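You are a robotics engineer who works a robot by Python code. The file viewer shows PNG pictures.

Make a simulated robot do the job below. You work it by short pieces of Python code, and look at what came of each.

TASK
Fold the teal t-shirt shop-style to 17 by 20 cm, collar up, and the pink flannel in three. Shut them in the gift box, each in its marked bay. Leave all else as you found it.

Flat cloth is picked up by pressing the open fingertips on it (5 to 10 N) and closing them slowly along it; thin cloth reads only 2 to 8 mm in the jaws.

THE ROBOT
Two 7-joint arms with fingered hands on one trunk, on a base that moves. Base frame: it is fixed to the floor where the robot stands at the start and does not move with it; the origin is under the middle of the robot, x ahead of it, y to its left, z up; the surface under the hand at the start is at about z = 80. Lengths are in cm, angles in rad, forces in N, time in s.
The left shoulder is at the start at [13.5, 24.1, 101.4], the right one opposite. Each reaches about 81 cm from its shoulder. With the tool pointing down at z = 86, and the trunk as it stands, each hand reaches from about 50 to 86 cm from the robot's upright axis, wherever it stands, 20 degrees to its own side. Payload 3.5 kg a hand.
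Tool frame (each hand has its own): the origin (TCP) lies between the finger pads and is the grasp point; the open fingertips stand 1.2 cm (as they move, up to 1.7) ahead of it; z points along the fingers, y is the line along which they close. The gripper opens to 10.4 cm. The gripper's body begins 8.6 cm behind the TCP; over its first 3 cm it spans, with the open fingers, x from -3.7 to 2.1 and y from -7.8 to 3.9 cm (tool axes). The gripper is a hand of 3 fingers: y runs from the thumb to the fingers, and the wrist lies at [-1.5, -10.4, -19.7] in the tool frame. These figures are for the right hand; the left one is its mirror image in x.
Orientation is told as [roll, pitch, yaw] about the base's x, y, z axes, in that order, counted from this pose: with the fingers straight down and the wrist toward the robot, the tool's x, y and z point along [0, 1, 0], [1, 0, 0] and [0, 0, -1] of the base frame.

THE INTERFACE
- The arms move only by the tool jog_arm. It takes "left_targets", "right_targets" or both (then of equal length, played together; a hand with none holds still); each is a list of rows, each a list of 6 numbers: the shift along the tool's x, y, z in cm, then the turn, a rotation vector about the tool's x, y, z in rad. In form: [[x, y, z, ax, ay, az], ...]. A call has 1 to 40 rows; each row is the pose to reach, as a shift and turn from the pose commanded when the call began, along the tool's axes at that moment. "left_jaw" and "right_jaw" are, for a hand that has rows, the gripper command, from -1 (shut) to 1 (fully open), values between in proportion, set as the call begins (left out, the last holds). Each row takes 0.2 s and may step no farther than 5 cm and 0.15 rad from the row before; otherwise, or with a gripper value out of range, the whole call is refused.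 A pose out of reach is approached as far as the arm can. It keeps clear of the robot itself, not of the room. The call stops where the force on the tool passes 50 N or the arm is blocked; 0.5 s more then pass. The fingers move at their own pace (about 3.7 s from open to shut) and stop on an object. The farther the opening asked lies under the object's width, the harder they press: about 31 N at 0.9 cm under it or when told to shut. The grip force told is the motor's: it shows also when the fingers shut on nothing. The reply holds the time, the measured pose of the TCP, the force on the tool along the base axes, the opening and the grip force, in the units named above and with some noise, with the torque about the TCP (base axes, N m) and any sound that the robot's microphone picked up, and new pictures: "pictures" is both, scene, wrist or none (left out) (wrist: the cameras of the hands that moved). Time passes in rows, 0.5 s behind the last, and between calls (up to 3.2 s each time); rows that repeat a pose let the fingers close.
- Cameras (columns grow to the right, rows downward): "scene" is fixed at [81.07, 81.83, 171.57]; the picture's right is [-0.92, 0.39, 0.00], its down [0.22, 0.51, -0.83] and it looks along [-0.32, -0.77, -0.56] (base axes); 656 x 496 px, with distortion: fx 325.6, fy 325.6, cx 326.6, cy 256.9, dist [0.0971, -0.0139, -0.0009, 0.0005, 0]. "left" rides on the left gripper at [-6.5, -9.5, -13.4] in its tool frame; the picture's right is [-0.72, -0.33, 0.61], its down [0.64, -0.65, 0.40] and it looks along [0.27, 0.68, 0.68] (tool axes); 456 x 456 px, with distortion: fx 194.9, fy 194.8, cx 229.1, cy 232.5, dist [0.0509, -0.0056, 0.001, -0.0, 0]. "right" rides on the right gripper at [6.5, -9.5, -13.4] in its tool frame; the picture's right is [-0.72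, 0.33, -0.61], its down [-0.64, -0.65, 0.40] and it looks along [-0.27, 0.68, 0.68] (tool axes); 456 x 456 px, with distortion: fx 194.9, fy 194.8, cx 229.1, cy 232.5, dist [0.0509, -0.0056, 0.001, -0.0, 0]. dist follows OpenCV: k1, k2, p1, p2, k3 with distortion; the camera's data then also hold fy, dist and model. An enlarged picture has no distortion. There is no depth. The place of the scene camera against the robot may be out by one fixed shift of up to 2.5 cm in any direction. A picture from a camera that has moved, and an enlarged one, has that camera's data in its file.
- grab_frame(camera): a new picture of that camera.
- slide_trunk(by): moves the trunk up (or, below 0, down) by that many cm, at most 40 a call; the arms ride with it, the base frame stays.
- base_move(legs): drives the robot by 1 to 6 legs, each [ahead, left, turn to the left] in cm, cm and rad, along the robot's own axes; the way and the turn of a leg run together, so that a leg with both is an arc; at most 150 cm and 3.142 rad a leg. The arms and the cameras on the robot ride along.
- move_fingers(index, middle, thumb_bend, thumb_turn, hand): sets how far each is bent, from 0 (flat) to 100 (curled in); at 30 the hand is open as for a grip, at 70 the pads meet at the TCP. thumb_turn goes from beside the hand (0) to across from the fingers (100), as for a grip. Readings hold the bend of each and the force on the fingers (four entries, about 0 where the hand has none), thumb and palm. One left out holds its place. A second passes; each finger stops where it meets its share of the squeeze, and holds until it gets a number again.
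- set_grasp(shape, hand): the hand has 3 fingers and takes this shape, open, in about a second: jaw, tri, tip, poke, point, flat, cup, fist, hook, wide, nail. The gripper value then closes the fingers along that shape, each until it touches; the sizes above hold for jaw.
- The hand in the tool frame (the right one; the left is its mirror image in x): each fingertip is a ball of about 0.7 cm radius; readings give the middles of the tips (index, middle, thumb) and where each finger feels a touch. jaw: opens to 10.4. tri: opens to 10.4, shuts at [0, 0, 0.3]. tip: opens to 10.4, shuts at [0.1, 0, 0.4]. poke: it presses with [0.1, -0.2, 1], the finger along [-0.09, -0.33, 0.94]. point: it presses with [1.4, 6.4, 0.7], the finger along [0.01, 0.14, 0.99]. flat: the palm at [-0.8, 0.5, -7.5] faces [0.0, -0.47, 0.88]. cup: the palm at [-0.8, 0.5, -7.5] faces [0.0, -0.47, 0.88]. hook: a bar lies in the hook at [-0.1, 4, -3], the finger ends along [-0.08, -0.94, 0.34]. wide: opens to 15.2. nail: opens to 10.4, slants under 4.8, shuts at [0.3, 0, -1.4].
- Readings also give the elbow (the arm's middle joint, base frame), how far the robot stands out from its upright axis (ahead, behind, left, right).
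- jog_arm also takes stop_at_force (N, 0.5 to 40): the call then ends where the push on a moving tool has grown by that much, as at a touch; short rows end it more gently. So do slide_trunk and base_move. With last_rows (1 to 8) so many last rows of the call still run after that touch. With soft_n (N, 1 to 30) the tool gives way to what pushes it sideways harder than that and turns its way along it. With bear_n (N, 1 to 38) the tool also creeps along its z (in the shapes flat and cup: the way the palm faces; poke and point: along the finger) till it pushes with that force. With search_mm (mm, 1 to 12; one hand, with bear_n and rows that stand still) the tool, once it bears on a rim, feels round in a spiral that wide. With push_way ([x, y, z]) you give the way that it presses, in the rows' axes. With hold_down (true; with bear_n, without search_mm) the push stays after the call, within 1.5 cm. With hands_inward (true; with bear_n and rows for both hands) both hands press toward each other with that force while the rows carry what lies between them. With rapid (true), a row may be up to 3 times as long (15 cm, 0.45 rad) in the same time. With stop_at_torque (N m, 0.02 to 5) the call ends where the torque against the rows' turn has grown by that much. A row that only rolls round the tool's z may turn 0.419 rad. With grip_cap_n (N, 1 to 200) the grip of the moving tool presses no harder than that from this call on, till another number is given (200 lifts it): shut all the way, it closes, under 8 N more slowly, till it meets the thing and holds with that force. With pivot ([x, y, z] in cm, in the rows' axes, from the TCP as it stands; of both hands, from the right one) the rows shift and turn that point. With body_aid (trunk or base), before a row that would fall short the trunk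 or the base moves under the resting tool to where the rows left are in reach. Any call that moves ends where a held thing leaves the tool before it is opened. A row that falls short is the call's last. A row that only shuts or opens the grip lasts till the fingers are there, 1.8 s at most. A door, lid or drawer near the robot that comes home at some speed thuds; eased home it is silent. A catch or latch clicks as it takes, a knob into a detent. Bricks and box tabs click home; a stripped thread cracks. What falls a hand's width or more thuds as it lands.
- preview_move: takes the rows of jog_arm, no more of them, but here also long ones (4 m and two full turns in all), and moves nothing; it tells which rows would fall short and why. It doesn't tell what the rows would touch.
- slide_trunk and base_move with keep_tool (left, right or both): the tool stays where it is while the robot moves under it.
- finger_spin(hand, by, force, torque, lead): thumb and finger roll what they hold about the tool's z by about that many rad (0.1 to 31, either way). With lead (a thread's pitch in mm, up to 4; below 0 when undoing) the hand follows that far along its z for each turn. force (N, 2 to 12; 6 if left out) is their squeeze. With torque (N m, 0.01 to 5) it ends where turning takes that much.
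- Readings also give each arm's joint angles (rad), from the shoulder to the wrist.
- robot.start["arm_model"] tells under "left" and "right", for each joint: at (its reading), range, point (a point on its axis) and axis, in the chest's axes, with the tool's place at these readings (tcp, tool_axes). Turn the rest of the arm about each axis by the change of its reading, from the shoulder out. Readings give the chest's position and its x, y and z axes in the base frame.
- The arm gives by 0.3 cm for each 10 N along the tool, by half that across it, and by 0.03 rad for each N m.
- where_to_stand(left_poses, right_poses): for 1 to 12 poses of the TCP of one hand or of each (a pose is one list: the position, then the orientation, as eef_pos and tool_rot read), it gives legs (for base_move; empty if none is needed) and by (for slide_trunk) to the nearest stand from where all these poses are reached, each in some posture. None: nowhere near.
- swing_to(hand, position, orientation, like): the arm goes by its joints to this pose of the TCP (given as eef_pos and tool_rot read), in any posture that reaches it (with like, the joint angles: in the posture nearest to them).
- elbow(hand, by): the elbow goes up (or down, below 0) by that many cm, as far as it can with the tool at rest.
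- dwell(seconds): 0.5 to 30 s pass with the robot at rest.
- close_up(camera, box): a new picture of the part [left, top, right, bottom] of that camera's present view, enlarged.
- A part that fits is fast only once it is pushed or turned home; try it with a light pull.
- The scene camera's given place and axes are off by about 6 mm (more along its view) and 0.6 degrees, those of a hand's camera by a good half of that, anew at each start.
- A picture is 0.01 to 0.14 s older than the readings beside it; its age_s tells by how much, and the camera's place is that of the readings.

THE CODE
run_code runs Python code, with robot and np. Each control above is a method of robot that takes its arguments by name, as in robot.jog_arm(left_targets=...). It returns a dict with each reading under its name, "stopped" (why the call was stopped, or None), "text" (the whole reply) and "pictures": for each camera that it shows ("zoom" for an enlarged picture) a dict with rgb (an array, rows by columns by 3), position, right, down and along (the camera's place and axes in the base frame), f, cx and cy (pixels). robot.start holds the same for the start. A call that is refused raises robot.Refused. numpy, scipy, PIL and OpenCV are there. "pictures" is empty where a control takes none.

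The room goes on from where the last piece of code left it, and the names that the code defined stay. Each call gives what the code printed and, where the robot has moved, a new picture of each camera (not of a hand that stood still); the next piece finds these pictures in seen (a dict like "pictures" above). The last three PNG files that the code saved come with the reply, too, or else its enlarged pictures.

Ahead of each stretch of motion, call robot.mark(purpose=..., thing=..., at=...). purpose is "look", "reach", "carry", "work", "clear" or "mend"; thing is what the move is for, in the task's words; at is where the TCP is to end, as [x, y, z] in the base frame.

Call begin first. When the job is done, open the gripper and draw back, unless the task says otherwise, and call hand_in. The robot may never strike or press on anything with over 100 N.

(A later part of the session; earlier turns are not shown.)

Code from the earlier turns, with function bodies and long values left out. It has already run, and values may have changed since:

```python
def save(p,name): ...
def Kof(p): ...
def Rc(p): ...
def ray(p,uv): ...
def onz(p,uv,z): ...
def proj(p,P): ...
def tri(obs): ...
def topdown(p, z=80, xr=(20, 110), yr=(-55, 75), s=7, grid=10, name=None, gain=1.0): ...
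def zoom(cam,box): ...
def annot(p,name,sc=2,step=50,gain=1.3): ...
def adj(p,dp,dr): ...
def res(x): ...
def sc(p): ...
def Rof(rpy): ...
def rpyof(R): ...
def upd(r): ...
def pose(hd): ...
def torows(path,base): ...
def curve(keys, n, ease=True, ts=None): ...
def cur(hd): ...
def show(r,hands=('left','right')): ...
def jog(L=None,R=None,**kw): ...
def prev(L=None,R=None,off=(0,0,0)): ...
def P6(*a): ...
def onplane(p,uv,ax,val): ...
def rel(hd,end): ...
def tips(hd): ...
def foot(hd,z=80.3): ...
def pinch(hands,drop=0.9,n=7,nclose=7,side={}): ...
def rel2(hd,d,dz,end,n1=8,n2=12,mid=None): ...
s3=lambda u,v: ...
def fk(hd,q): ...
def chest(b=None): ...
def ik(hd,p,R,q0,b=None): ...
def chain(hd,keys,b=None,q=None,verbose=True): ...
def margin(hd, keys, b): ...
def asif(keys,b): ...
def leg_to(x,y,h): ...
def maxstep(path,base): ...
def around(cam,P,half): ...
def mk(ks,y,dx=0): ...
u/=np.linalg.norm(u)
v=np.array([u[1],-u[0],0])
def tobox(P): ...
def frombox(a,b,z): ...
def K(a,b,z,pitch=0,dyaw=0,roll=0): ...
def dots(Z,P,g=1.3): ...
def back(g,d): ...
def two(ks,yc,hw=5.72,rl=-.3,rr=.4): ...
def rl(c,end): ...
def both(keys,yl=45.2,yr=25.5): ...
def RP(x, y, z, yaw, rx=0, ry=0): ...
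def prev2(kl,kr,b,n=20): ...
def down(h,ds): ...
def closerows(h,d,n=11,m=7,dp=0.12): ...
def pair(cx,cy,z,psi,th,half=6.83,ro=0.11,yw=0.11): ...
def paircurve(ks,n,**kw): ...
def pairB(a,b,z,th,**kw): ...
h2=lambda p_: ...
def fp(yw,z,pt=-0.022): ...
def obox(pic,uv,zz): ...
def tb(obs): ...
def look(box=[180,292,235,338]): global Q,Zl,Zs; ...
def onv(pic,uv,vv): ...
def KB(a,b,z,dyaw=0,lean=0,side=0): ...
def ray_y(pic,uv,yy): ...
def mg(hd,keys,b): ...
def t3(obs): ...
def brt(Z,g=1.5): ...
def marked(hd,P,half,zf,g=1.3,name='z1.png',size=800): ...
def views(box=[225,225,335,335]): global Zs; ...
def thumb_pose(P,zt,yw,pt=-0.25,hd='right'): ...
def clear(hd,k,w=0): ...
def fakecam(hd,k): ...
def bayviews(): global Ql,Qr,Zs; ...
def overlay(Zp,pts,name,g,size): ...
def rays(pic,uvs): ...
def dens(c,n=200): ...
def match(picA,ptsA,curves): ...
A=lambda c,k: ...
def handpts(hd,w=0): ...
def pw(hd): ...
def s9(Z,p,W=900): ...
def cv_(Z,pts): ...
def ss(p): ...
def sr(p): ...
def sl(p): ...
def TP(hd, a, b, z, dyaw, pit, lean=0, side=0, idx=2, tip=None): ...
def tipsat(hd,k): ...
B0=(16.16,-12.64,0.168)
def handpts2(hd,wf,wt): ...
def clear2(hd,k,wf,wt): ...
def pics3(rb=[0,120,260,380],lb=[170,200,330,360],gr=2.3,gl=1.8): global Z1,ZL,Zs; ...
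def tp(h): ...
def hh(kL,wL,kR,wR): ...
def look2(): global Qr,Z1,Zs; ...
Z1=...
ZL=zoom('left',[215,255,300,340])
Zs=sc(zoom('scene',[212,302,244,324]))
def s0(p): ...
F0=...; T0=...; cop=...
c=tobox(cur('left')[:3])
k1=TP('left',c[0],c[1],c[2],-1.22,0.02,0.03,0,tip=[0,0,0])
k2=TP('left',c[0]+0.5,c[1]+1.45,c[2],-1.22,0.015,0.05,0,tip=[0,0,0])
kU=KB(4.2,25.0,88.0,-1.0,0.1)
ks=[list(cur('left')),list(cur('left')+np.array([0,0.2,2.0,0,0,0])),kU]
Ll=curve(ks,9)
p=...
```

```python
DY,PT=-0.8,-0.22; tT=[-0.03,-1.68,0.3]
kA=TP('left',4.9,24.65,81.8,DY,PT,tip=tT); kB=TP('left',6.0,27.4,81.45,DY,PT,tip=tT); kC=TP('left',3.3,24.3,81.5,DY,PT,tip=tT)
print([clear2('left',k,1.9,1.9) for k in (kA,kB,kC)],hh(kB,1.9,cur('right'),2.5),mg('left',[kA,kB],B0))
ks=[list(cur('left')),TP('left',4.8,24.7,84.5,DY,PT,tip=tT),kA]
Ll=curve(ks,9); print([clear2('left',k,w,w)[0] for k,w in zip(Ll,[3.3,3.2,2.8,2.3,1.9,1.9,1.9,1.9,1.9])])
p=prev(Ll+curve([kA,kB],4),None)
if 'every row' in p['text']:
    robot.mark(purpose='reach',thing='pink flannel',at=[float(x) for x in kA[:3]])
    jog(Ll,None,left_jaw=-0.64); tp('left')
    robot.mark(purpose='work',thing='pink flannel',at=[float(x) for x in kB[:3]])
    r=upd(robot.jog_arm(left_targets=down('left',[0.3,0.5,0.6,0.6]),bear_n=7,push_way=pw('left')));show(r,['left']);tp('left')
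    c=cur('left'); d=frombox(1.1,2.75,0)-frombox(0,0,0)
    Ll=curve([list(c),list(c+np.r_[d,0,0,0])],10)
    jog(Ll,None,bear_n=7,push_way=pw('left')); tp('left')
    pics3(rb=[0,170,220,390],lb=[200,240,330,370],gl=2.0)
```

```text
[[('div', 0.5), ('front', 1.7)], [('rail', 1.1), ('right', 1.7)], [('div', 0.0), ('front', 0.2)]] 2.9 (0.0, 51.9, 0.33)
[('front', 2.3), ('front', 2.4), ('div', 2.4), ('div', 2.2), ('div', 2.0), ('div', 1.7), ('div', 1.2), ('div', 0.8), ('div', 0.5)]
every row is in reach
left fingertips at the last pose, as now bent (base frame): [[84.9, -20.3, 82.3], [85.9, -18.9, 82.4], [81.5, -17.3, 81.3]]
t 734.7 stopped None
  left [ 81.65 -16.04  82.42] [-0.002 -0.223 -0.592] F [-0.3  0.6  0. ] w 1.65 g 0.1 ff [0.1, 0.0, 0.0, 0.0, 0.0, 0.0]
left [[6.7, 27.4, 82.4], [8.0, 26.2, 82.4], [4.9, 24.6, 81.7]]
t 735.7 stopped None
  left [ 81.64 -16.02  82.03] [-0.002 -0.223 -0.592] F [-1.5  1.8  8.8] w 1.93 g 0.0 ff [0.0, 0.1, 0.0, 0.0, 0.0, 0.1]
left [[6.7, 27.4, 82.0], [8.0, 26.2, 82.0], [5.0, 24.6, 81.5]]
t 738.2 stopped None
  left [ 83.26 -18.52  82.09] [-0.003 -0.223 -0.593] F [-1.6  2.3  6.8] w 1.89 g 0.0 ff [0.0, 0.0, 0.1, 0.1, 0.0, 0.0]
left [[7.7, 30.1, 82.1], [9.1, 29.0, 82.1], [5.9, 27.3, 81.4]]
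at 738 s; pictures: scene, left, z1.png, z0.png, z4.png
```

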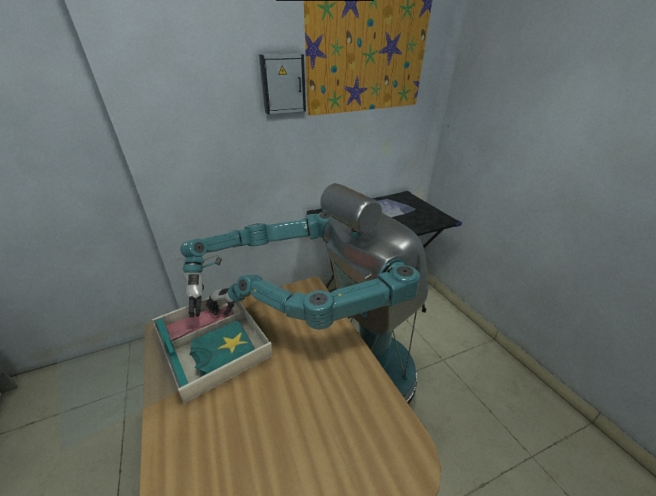

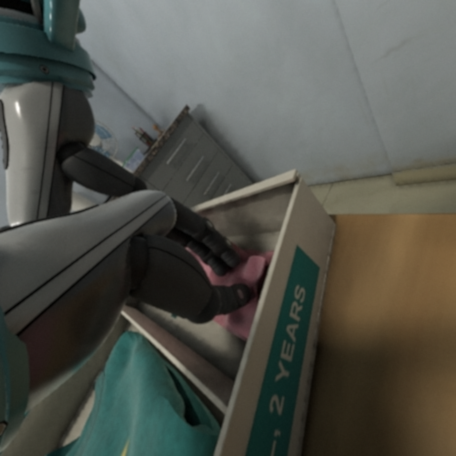

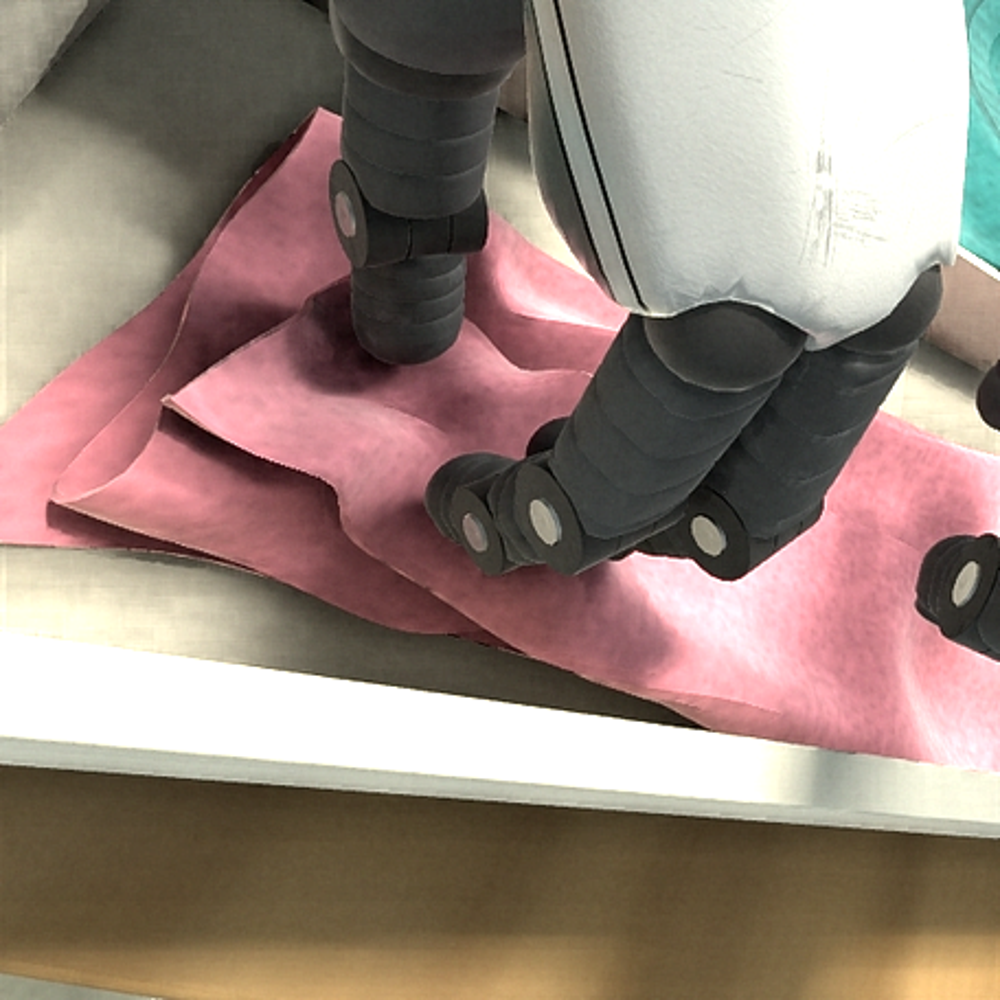

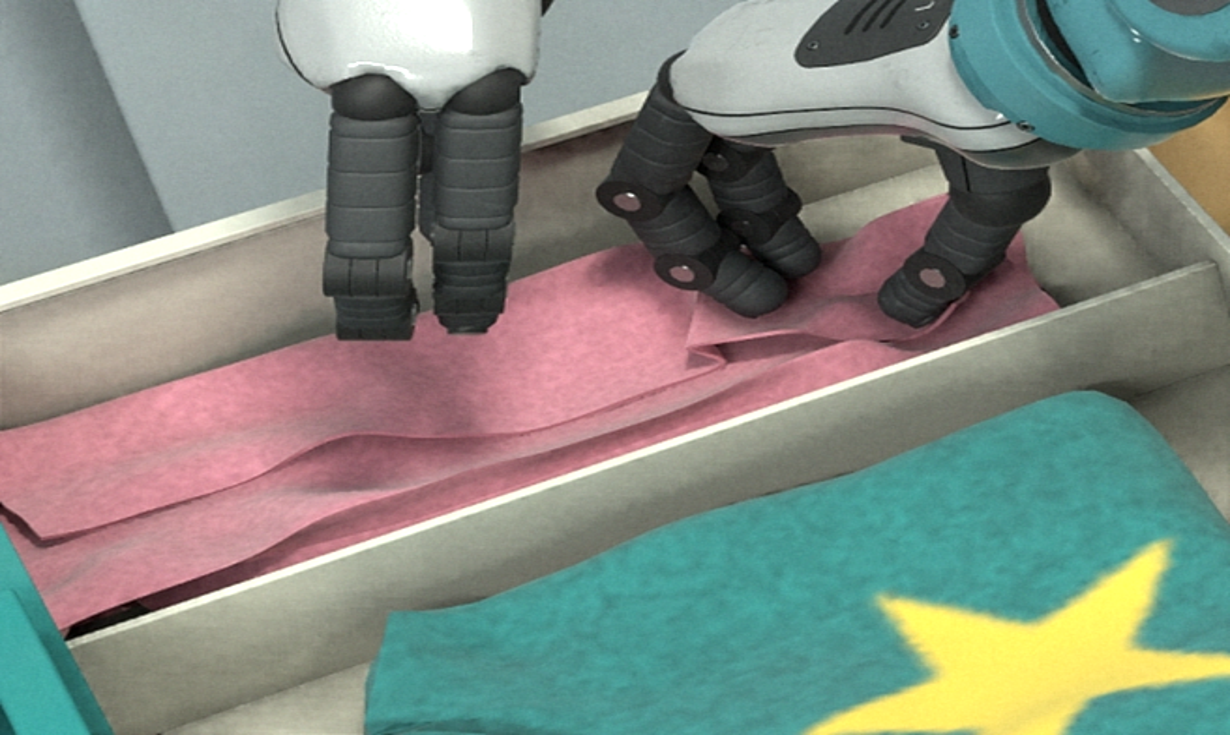

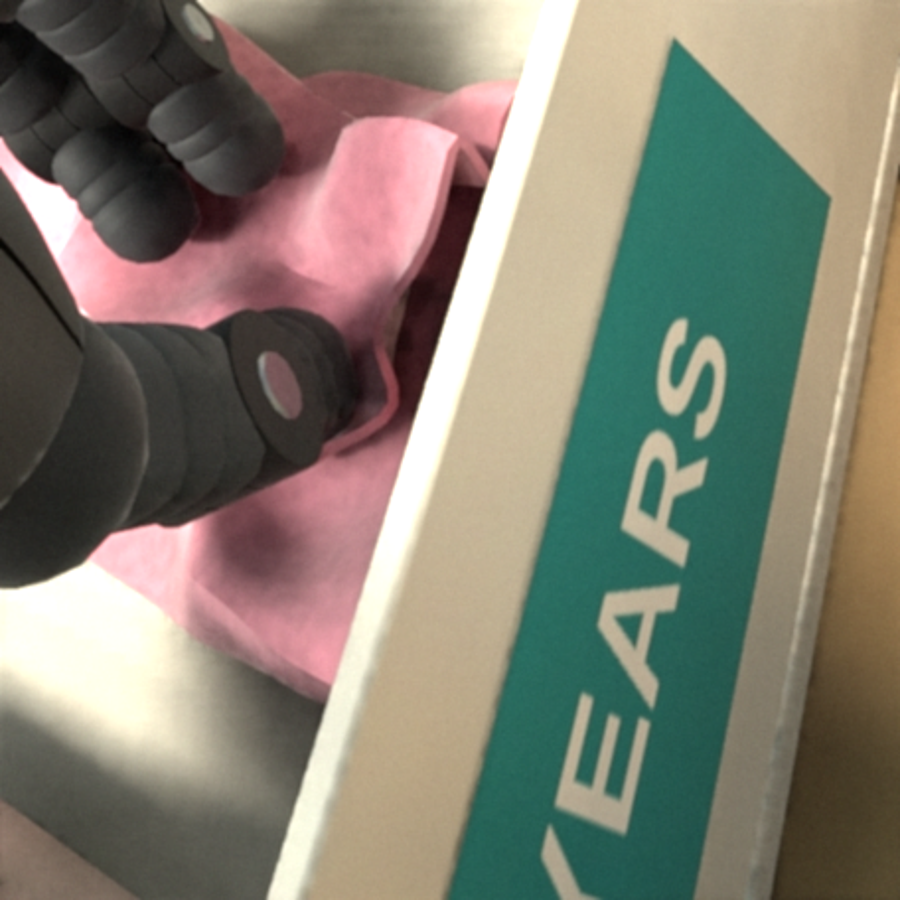

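```python
r=upd(robot.jog_arm(left_targets=down('left',[-0.15,-0.25,-0.25,-0.25])));show(r,['left']);tp('left');print(r.get('left_mean force'))
Z1a=zoom('right',[0,170,220,390])
```

```text
t 739.1 stopped None
  left [ 83.26 -18.57  82.14] [-0.003 -0.223 -0.593] F [-0.4  1.2  4.4] w 1.78 g 0.0 ff [0.0, 0.0, 0.0, 0.0, 0.1, 0.0]
left [[7.7, 30.2, 82.1], [9.1, 29.0, 82.1], [5.9, 27.4, 81.5]]
[-0.98, 1.47, 4.65]
at 739 s; pictures: scene, 1310_zoom.png
```

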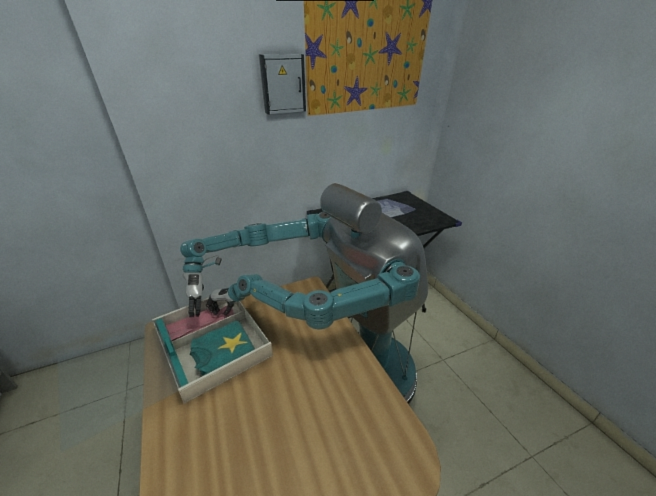

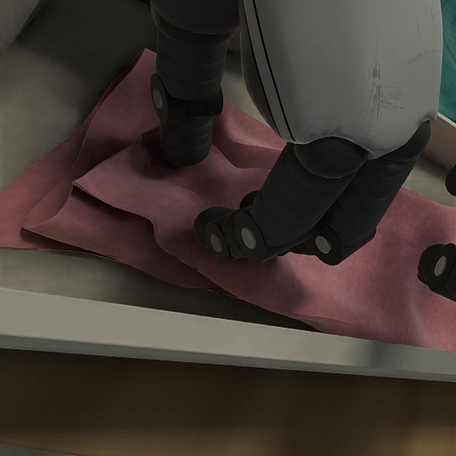

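```python
def shift(h,pts):
    Rm=Rof(cur(h)[3:]); return [list(Rm.T@(p[0]*u+p[1]*v+np.array([0,0,p[2]])))+[0,0,0] for p in pts]
robot.mark(purpose='work',thing='pink flannel',at=[float(x) for x in cur('left')[:3]-2.6*u-3.0*v])
pts=[(0,0,0.15),(0,0,0.24),(0,0,0.24)]+[(-1.1*t,-1.25*t,0.24) for t in (0.15,0.35,0.55,0.75,0.92,1,1)]
r=upd(robot.jog_arm(left_targets=shift('left',pts)));show(r,['left']);tp('left');print(r.get('left_mean force'))
pics3(rb=[0,170,220,390],lb=[200,240,330,370],gl=2.0)
```

```text
t 741.5 stopped None
  left [ 82.   -17.52  82.18] [-0.003 -0.222 -0.592] F [ 0.  -0.3  0.2] w 1.82 g 0.0 ff [0.1, 0.0, 0.1, 0.1, 0.0, 0.1]
left [[6.7, 28.9, 82.1], [8.1, 27.7, 82.2], [4.9, 26.1, 81.5]]
None
at 742 s; pictures: scene, left, z1.png, z0.png, z4.png
```

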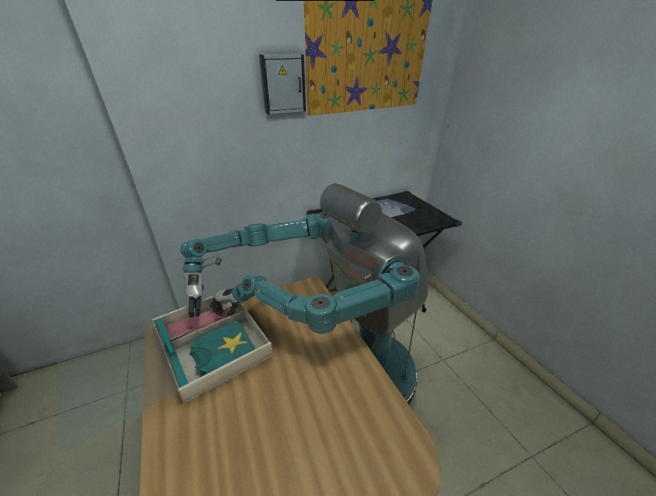

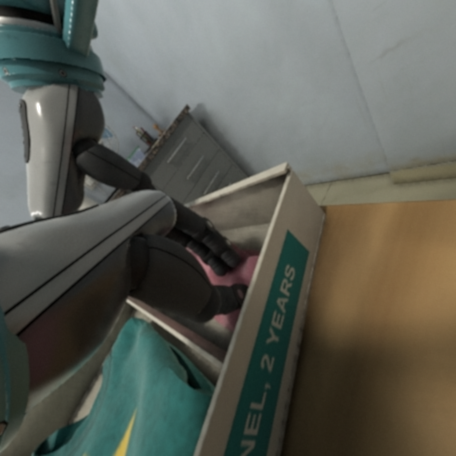

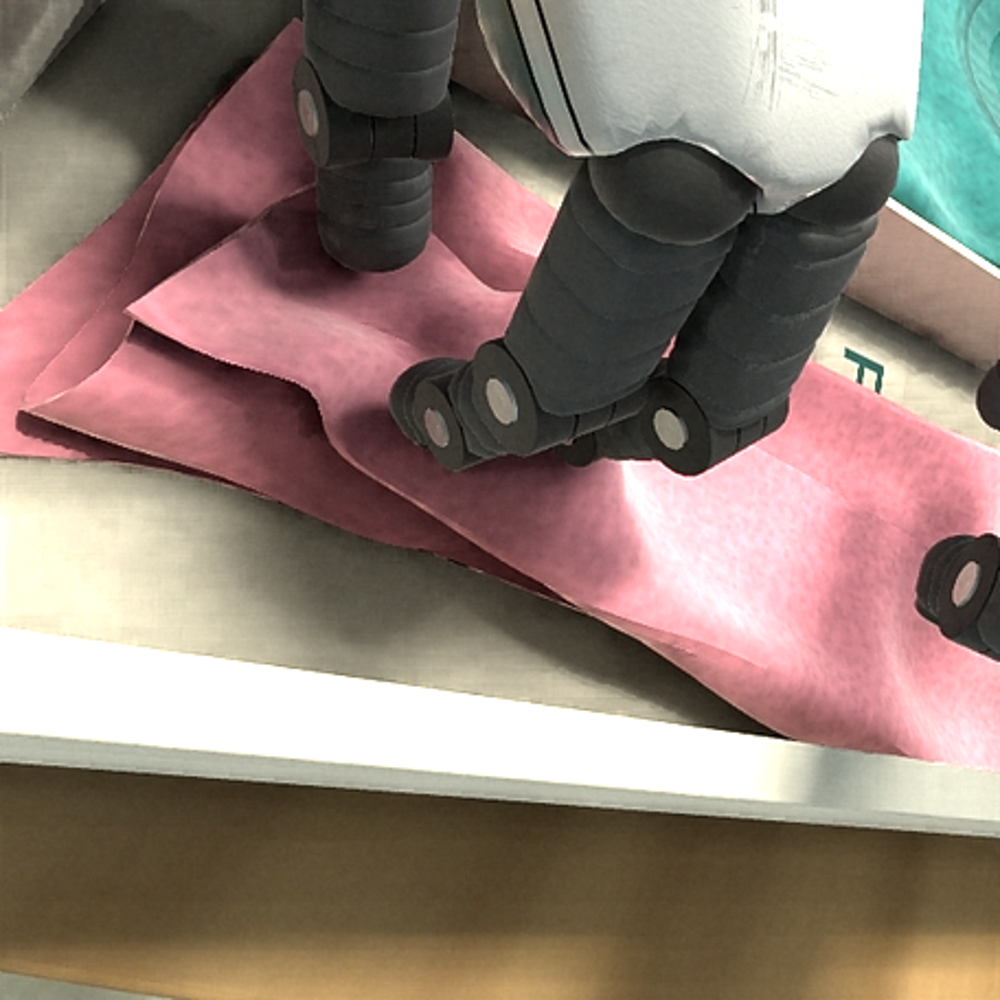

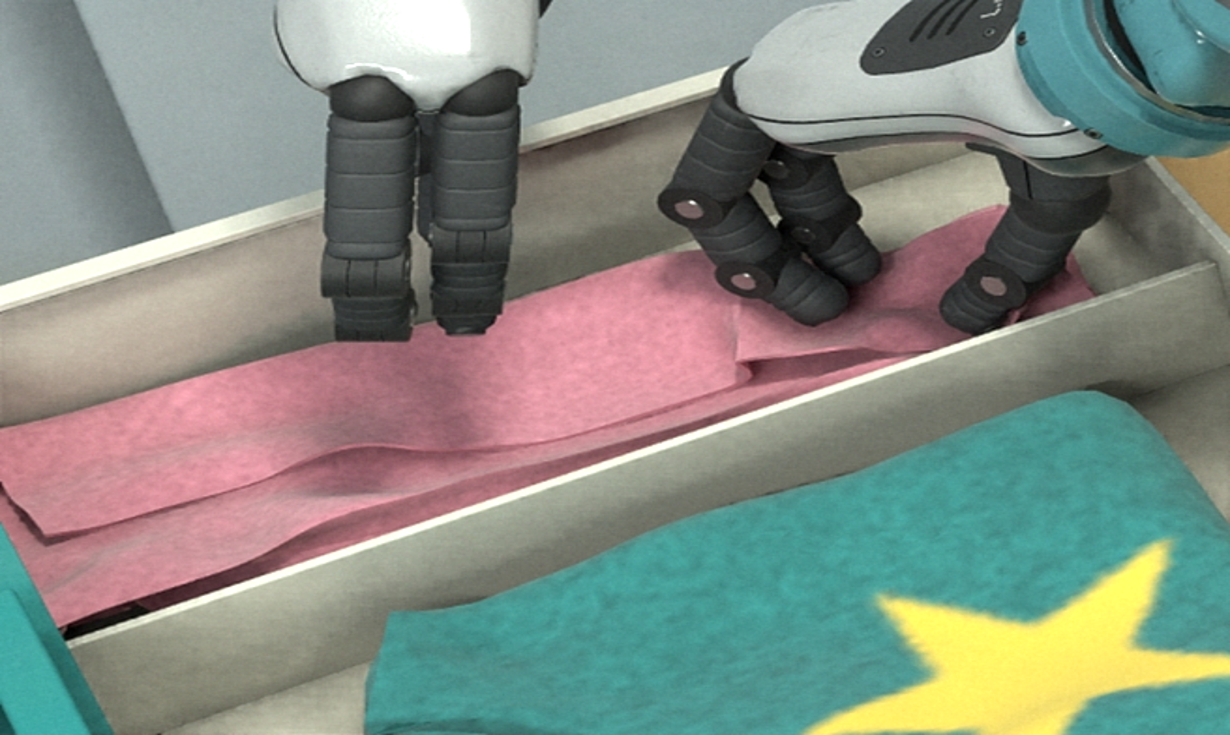

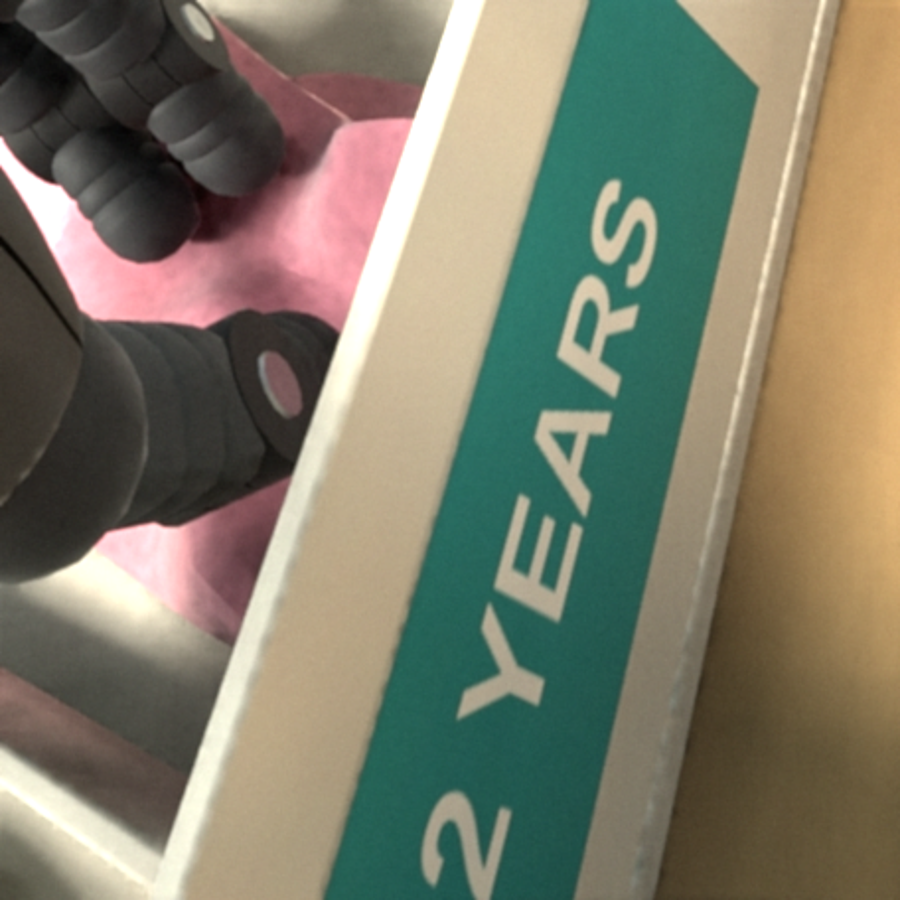

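```python
ks=[list(cur('right')),KB(17.6,27.6,88.0,0.7,0.1),KB(18.6,26.0,87.2,0.05,0.0),KB(18.6,25.4,85.5,-0.05,0.0)]
Rr=curve(ks,16)
ws=np.clip(2.5+0.56*(np.arange(16)+0.5),2.4,7.8)
print([clear('right',k,w)[:2] for k,w in zip(Rr,ws)],[hh(cur('left'),1.9,k,w) for k,w in zip(Rr,ws)])
p=prev(None,Rr)
if 'every row' in p['text'] and min(hh(cur('left'),1.9,k,w) for k,w in zip(Rr,ws))>=0.9:
    robot.mark(purpose='reach',thing='pink flannel',at=[float(x) for x in ks[-1][:3]])
    jog(None,Rr,right_jaw=0.5); tp('right'); tp('left'); look2()
```

```text
[('rail', 1.8), ('rail', 1.8), ('rail', 1.8), ('rail', 1.9), ('rail', 2.0), ('rail', 2.2), ('rail', 2.4), ('rail', 2.8), ('bar', 2.6), ('bar', 2.2), ('bar', 1.8), ('bar', 1.6), ('bar', 1.4), ('bar', 1.2), ('bar', 0.9), ('bar', 0.8)] [4.4, 4.0, 3.7, 3.7, 3.3, 3.1, 2.4, 1.7, 2.1, 2.6, 2.7, 2.4, 2.1, 2.1, 2.1, 1.7]
every row is in reach
right fingertips at the last pose, as now bent (base frame): [[95.7, -12.2, 85.1], [96.0, -13.9, 85.1], [91.9, -13.4, 85.2]]
t 745.2 stopped None
  right [ 93.89 -13.09  85.52] [ 0.005 -0.002  0.159] F [-0.1  0.2  0.1] w 7.84 g 0.1 ff [0.1, 0.0, 0.0, 0.1, 0.0, 0.0]
right [[23.2, 25.0, 85.1], [23.1, 26.7, 85.2], [13.9, 25.3, 85.1]]
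left [[6.7, 28.9, 82.1], [8.1, 27.7, 82.1], [4.8, 26.1, 81.5]]
at 745 s; pictures: scene, right, z1.png, z2.png, z0.png
```

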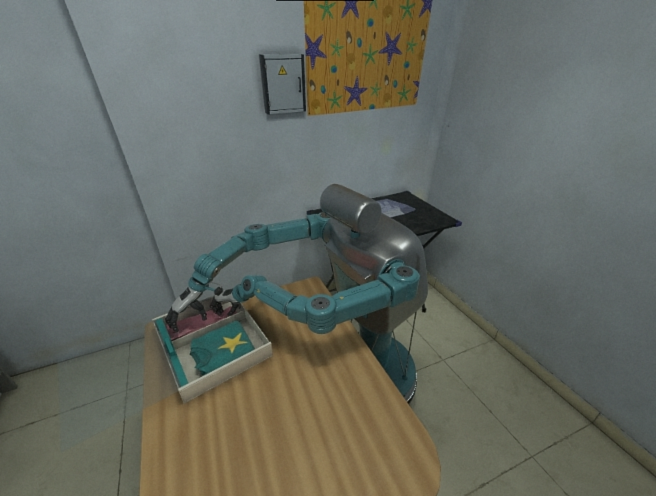

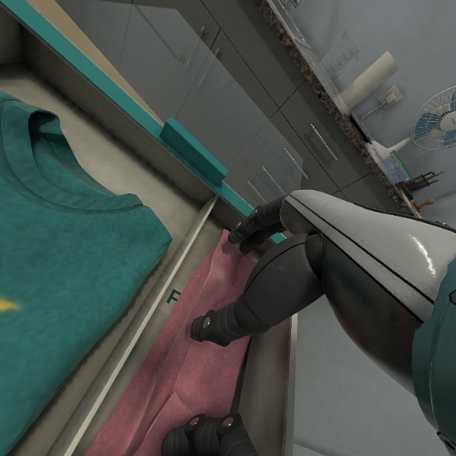

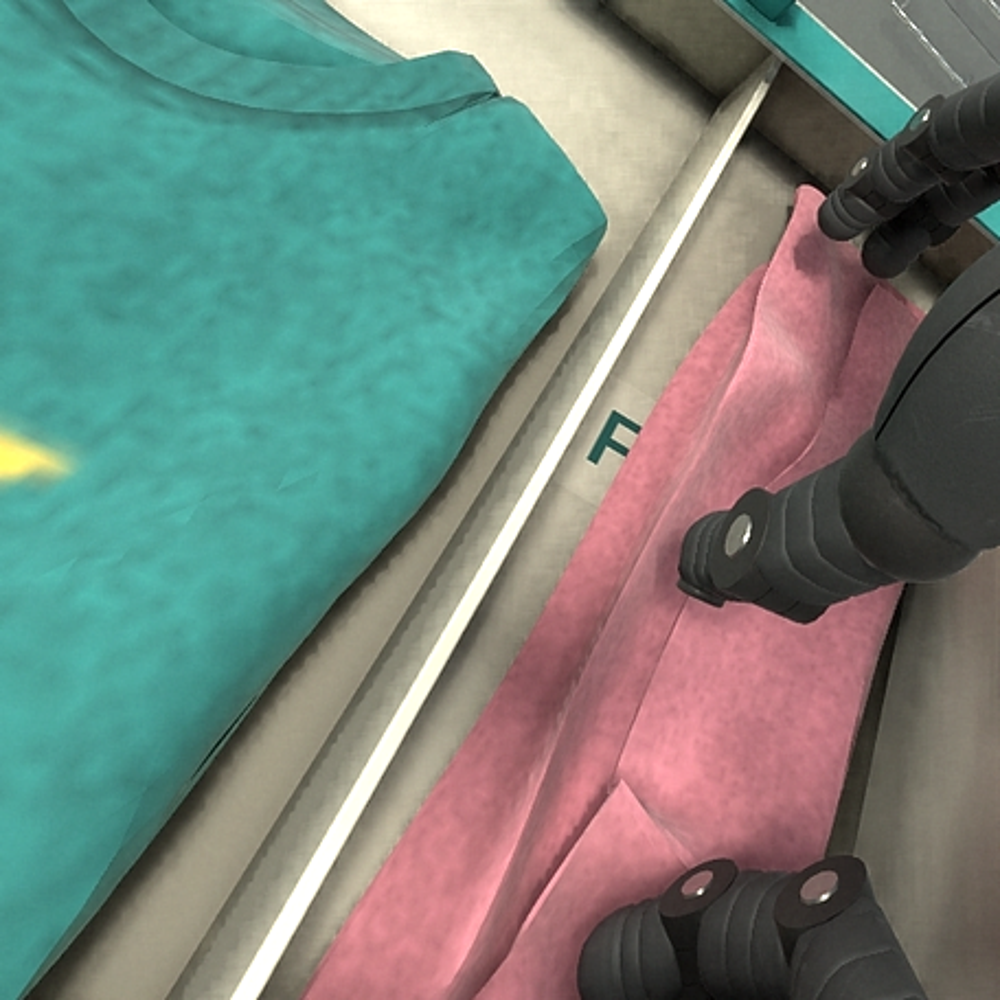

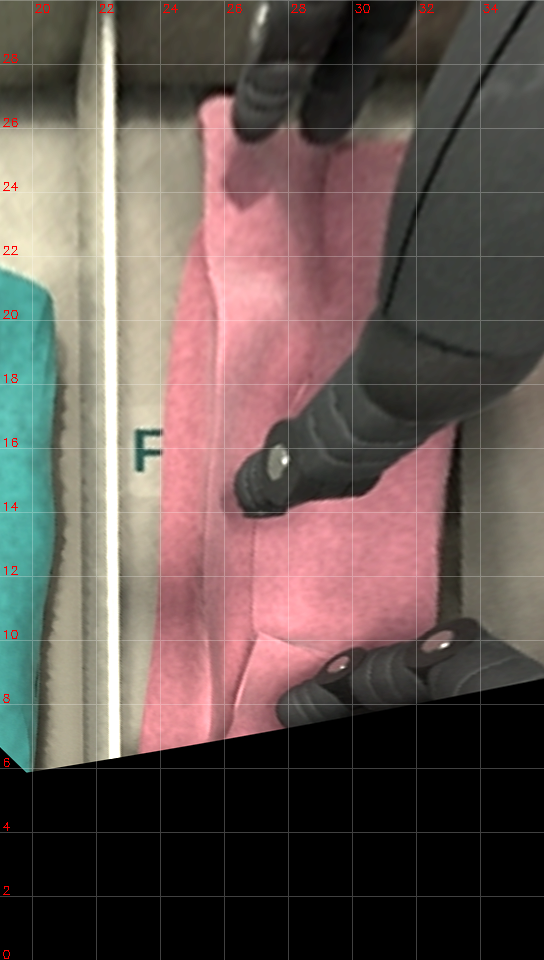

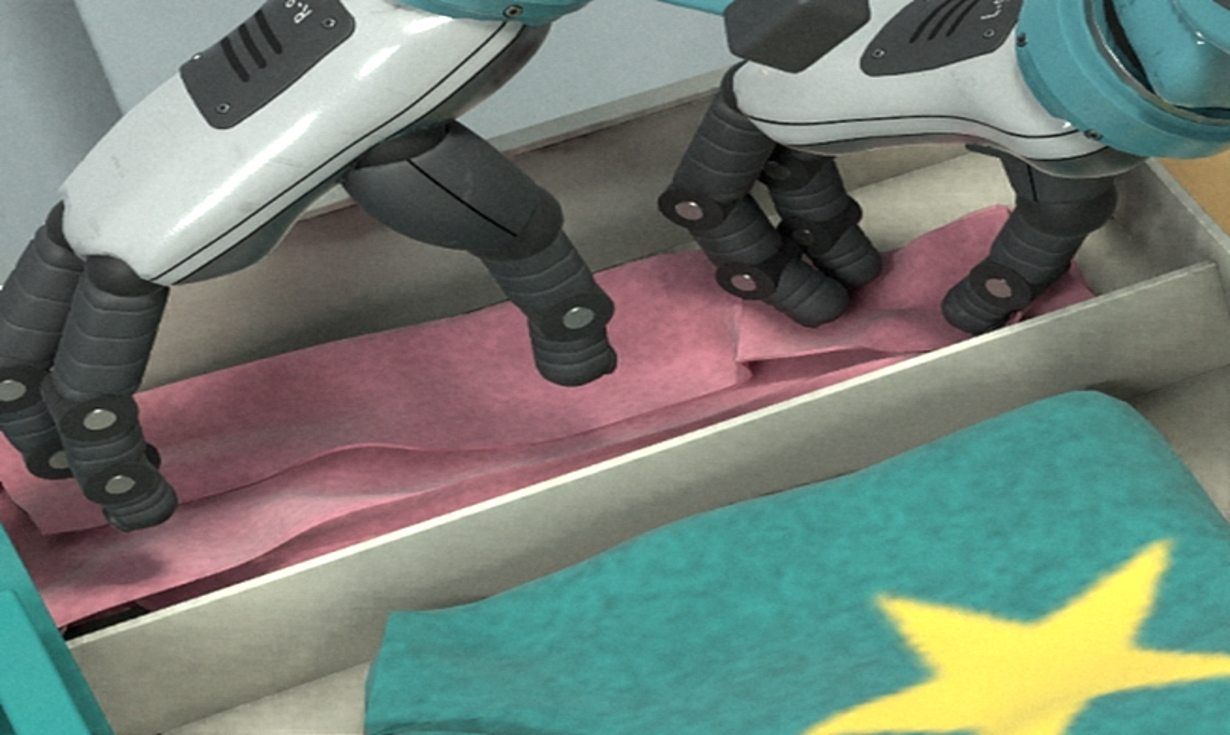

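```python
kD=KB(18.5,25.55,82.2,-0.17,0.0); print(tipsat('right',kD),clear2('right',kD,7.8,7.8),hh(cur('left'),1.9,kD,7.8))
Rr=curve([list(cur('right')),KB(18.5,25.55,83.6,-0.16,0.0),kD],6)
p=prev(None,Rr)
if 'every row' in p['text']:
    robot.mark(purpose='reach',thing='pink flannel',at=[float(x) for x in kD[:3]])
    r=jog(None,Rr+[Rr[-1]]); TR0=np.array(r['right_ft_torque']); FR0=np.array(r['right_ft_force'])
    robot.mark(purpose='work',thing='pink flannel',at=[float(x) for x in frombox(18.5,25.55,81.7)])
    r=upd(robot.jog_arm(right_targets=down('right',[0.3,0.55,0.65,0.65]),left_targets=down('left',[0.1,0.25,0.35,0.35]),bear_n=8));show(r);tp('right');tp('left');print(cop(r,'right',TR0,FR0))
    c=tobox(cur('right')[:3]); kR=KB(c[0],c[1]+0.05,c[2],-0.09,0.0)
    cl=cur('left'); kL=list(cl+np.r_[1.2*v,0,0,0])
    print(hh(kL,1.9,kR,7.8))
    r=jog(curve([list(cl),kL],7),curve([list(cur('right')),kR],7),bear_n=8);tp('right');tp('left');print(cop(r,'right',TR0,FR0))
    look2()
```

```text
[[23.1, 25.7, 81.8], [22.8, 27.4, 81.9], [13.8, 24.9, 81.8]] [('bar', 0.7), ('div', 1.7)] 1.1
every row is in reach
right fingertips at the last pose, as now bent (base frame): [[98.4, -12.5, 81.8], [98.5, -14.2, 81.8], [89.2, -13.5, 81.9]]
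t 746.9 stopped None
  right [ 93.79 -13.25  82.17] [0.    0.003 0.045] F [-0.3  0.1  0.5] w 7.84 g 0.1 ff [0.0, 0.1, 0.1, 0.1, 0.0, 0.0]
t 748.3 stopped None
  left [ 81.94 -17.56  82.05] [-0.002 -0.223 -0.593] F [-0.2  1.8  9.5] w 1.93 g 0.0 ff [0.0, 0.1, 0.0, 0.0, 0.0, 0.0]
  right [ 93.82 -13.19  81.73] [-0.002 -0.01   0.04 ] F [-2.7 -0.5 10.5] w 7.73 g 0.1 ff [0.0, 0.0, 0.0, 0.0, 0.0, 0.1]
right [[23.0, 25.7, 81.3], [22.8, 27.3, 81.4], [13.8, 24.8, 81.4]]
left [[6.6, 28.9, 82.0], [8.0, 27.8, 82.0], [5.0, 26.2, 81.3]]
(array([20.5, 26.1]), array([-2.4, -0.6, 10. ]))
1.2
t 750.2 stopped None
  left [ 82.18 -18.59  82.16] [ 0.    -0.222 -0.593] F [-0.5  3.   6.8] w 1.89 g 0.1 ff [0.0, 0.0, 0.1, 0.1, 0.0, 0.0]
  right [ 93.86 -13.27  81.76] [-0.005 -0.003  0.113] F [-0.5 -0.9  6.6] w 7.91 g 0.1 ff [0.0, 0.0, 0.0, 0.0, 0.1, 0.1]
right [[23.3, 25.4, 81.4], [23.0, 27.1, 81.4], [13.9, 25.1, 81.4]]
left [[6.7, 30.0, 82.2], [8.0, 28.8, 82.1], [4.8, 27.2, 81.4]]
(array([21.3, 27. ]), array([-0.2, -1. ,  6.1]))
at 750 s; pictures: scene, right, left, z1.png, z2.png, z0.png
```

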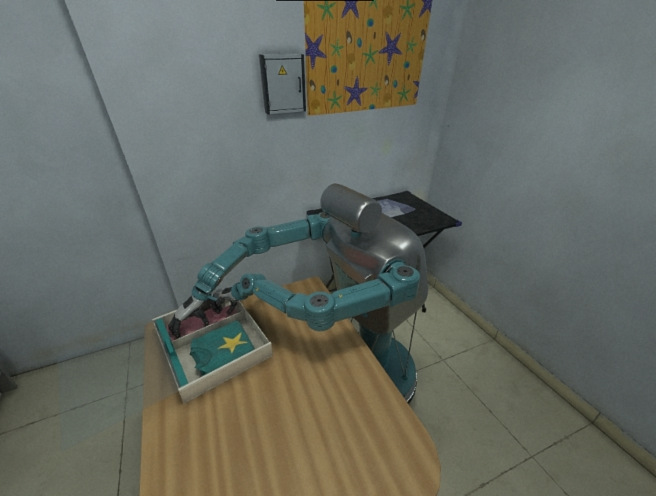

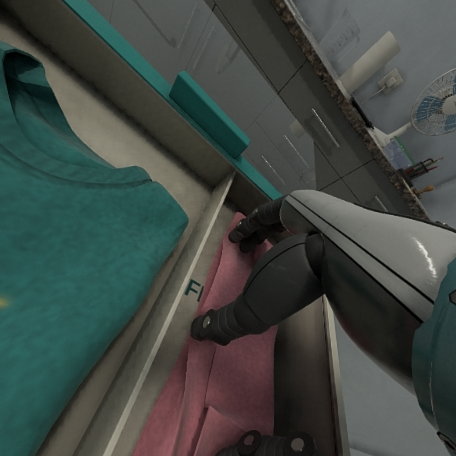

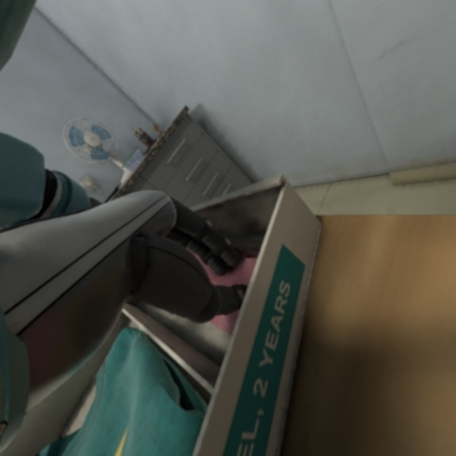

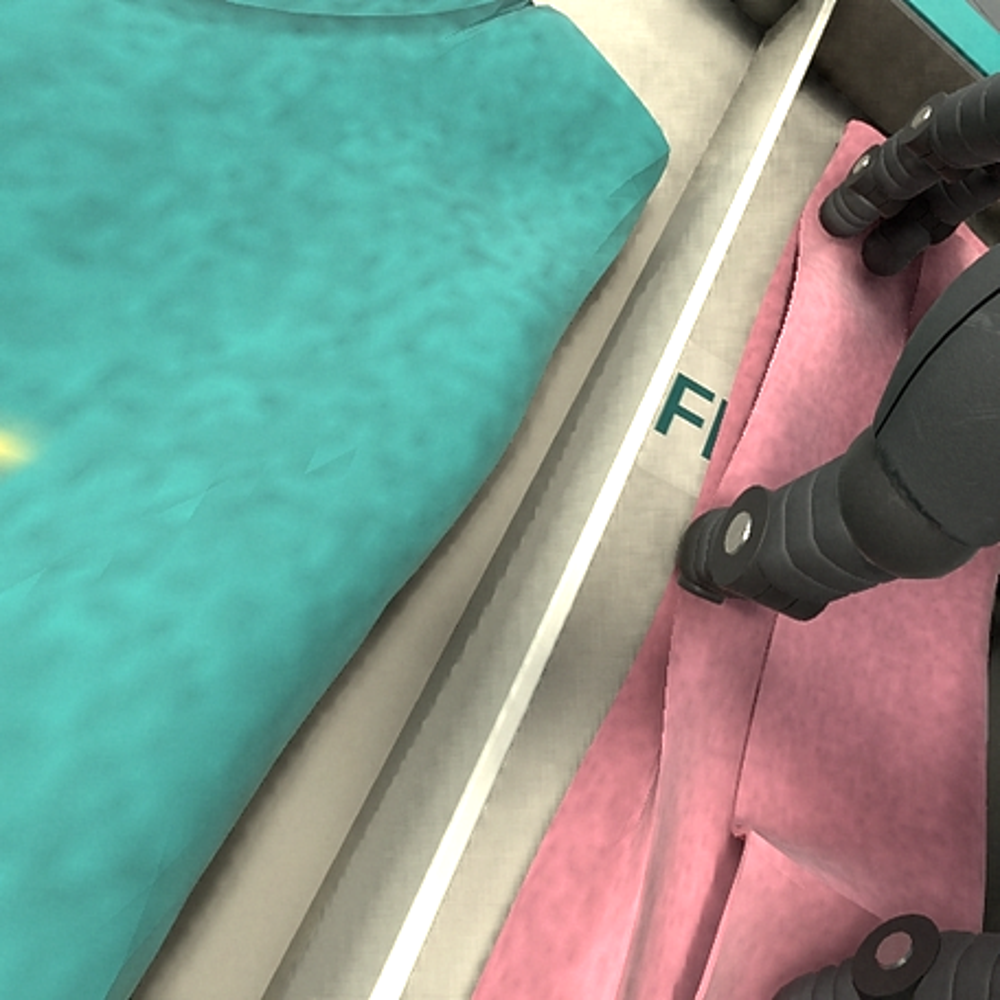

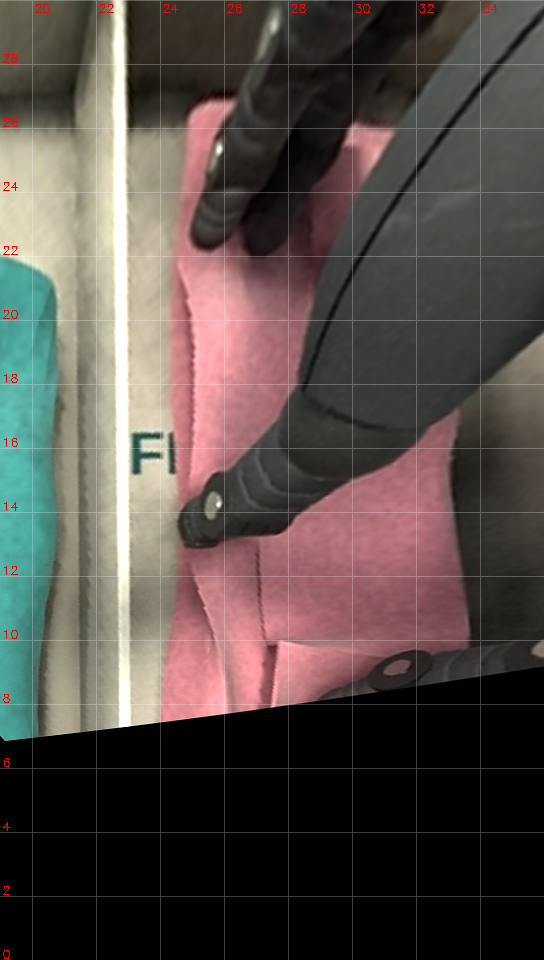

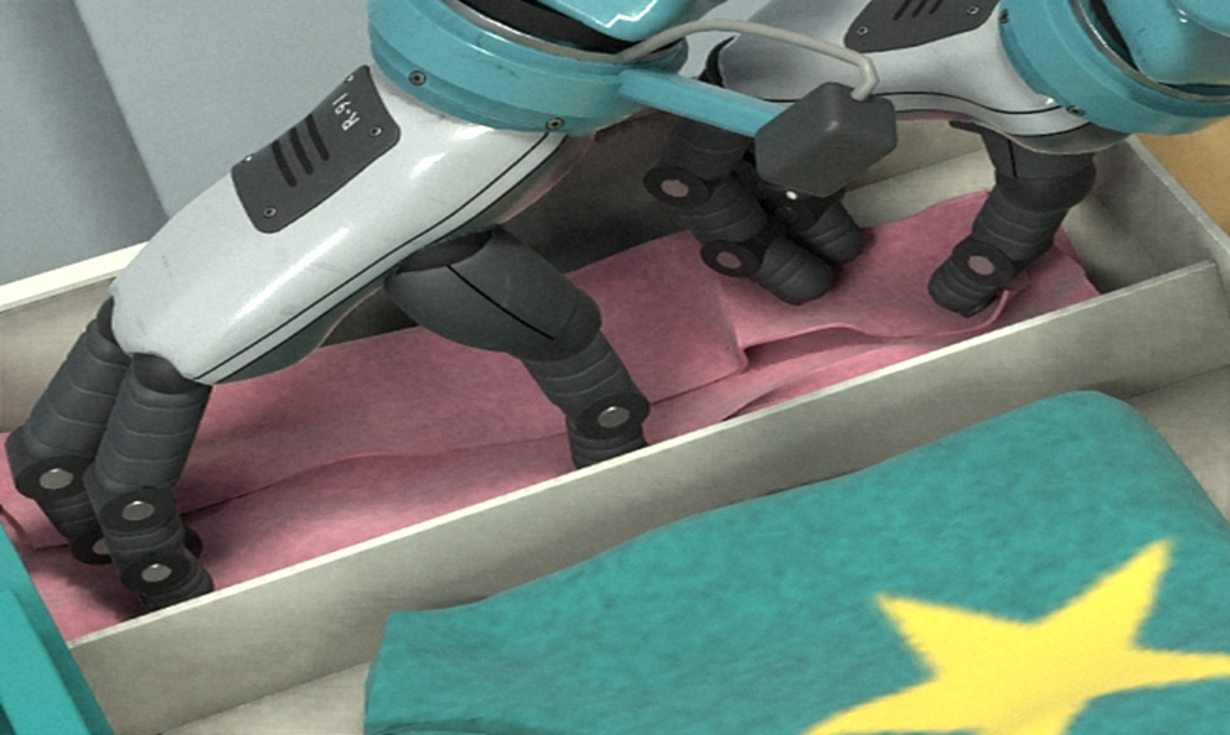

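```python
c=tobox(cur('right')[:3])
r=upd(robot.jog_arm(right_targets=[[0,0,0.05,-0.006,0,0],[0,0,0.1,-0.012,0,0],[0,0,0.1,-0.012,0,0]],bear_n=10,hold_down=True));show(r,['right']);tp('right');print(cop(r,'right',TR0,FR0),r['left_ft_force'])
robot.mark(purpose='work',thing='pink flannel',at=[float(x) for x in cur('left')[:3]-1.7*u-3.0*v])
pts=[(0,0,0.25),(0,0,0.4)]+[(-1.0*t,-1.5*t,0.42) for t in (0.15,0.35,0.55,0.75,0.92,1,1)]
r=upd(robot.jog_arm(left_targets=shift('left',pts)));show(r);tp('left')
look2()
```

```text
t 751.4 stopped None
  right [ 93.9  -13.28  81.75] [ 0.002 -0.01   0.119] F [-0.5 -0.4 10.2] w 7.88 g 0.0 ff [0.1, 0.0, 0.1, 0.1, 0.1, 0.0]
right [[23.2, 25.5, 81.5], [23.0, 27.1, 81.4], [13.8, 25.2, 81.3]]
(array([20. , 26.3]), array([-0.2, -0.5,  9.7])) [-0.7, 2.4, 5.9]
t 754.1 stopped None
  left [ 80.93 -17.46  82.28] [-0.002 -0.223 -0.592] F [-0.1  0.   0.3] w 1.99 g 0.2 ff [0.0, 0.0, 0.1, 0.1, 0.0, 0.1]
  right [ 93.9  -13.28  81.73] [ 0.002 -0.009  0.119] F [-1.  -0.6 10.8] w 7.8 g 0.1 ff [0.1, 0.0, 0.0, 0.0, 0.1, 0.0]
left [[5.8, 28.6, 82.3], [7.0, 27.5, 82.3], [3.8, 25.8, 81.6]]
at 754 s; pictures: scene, left, z1.png, z2.png, z0.png
```

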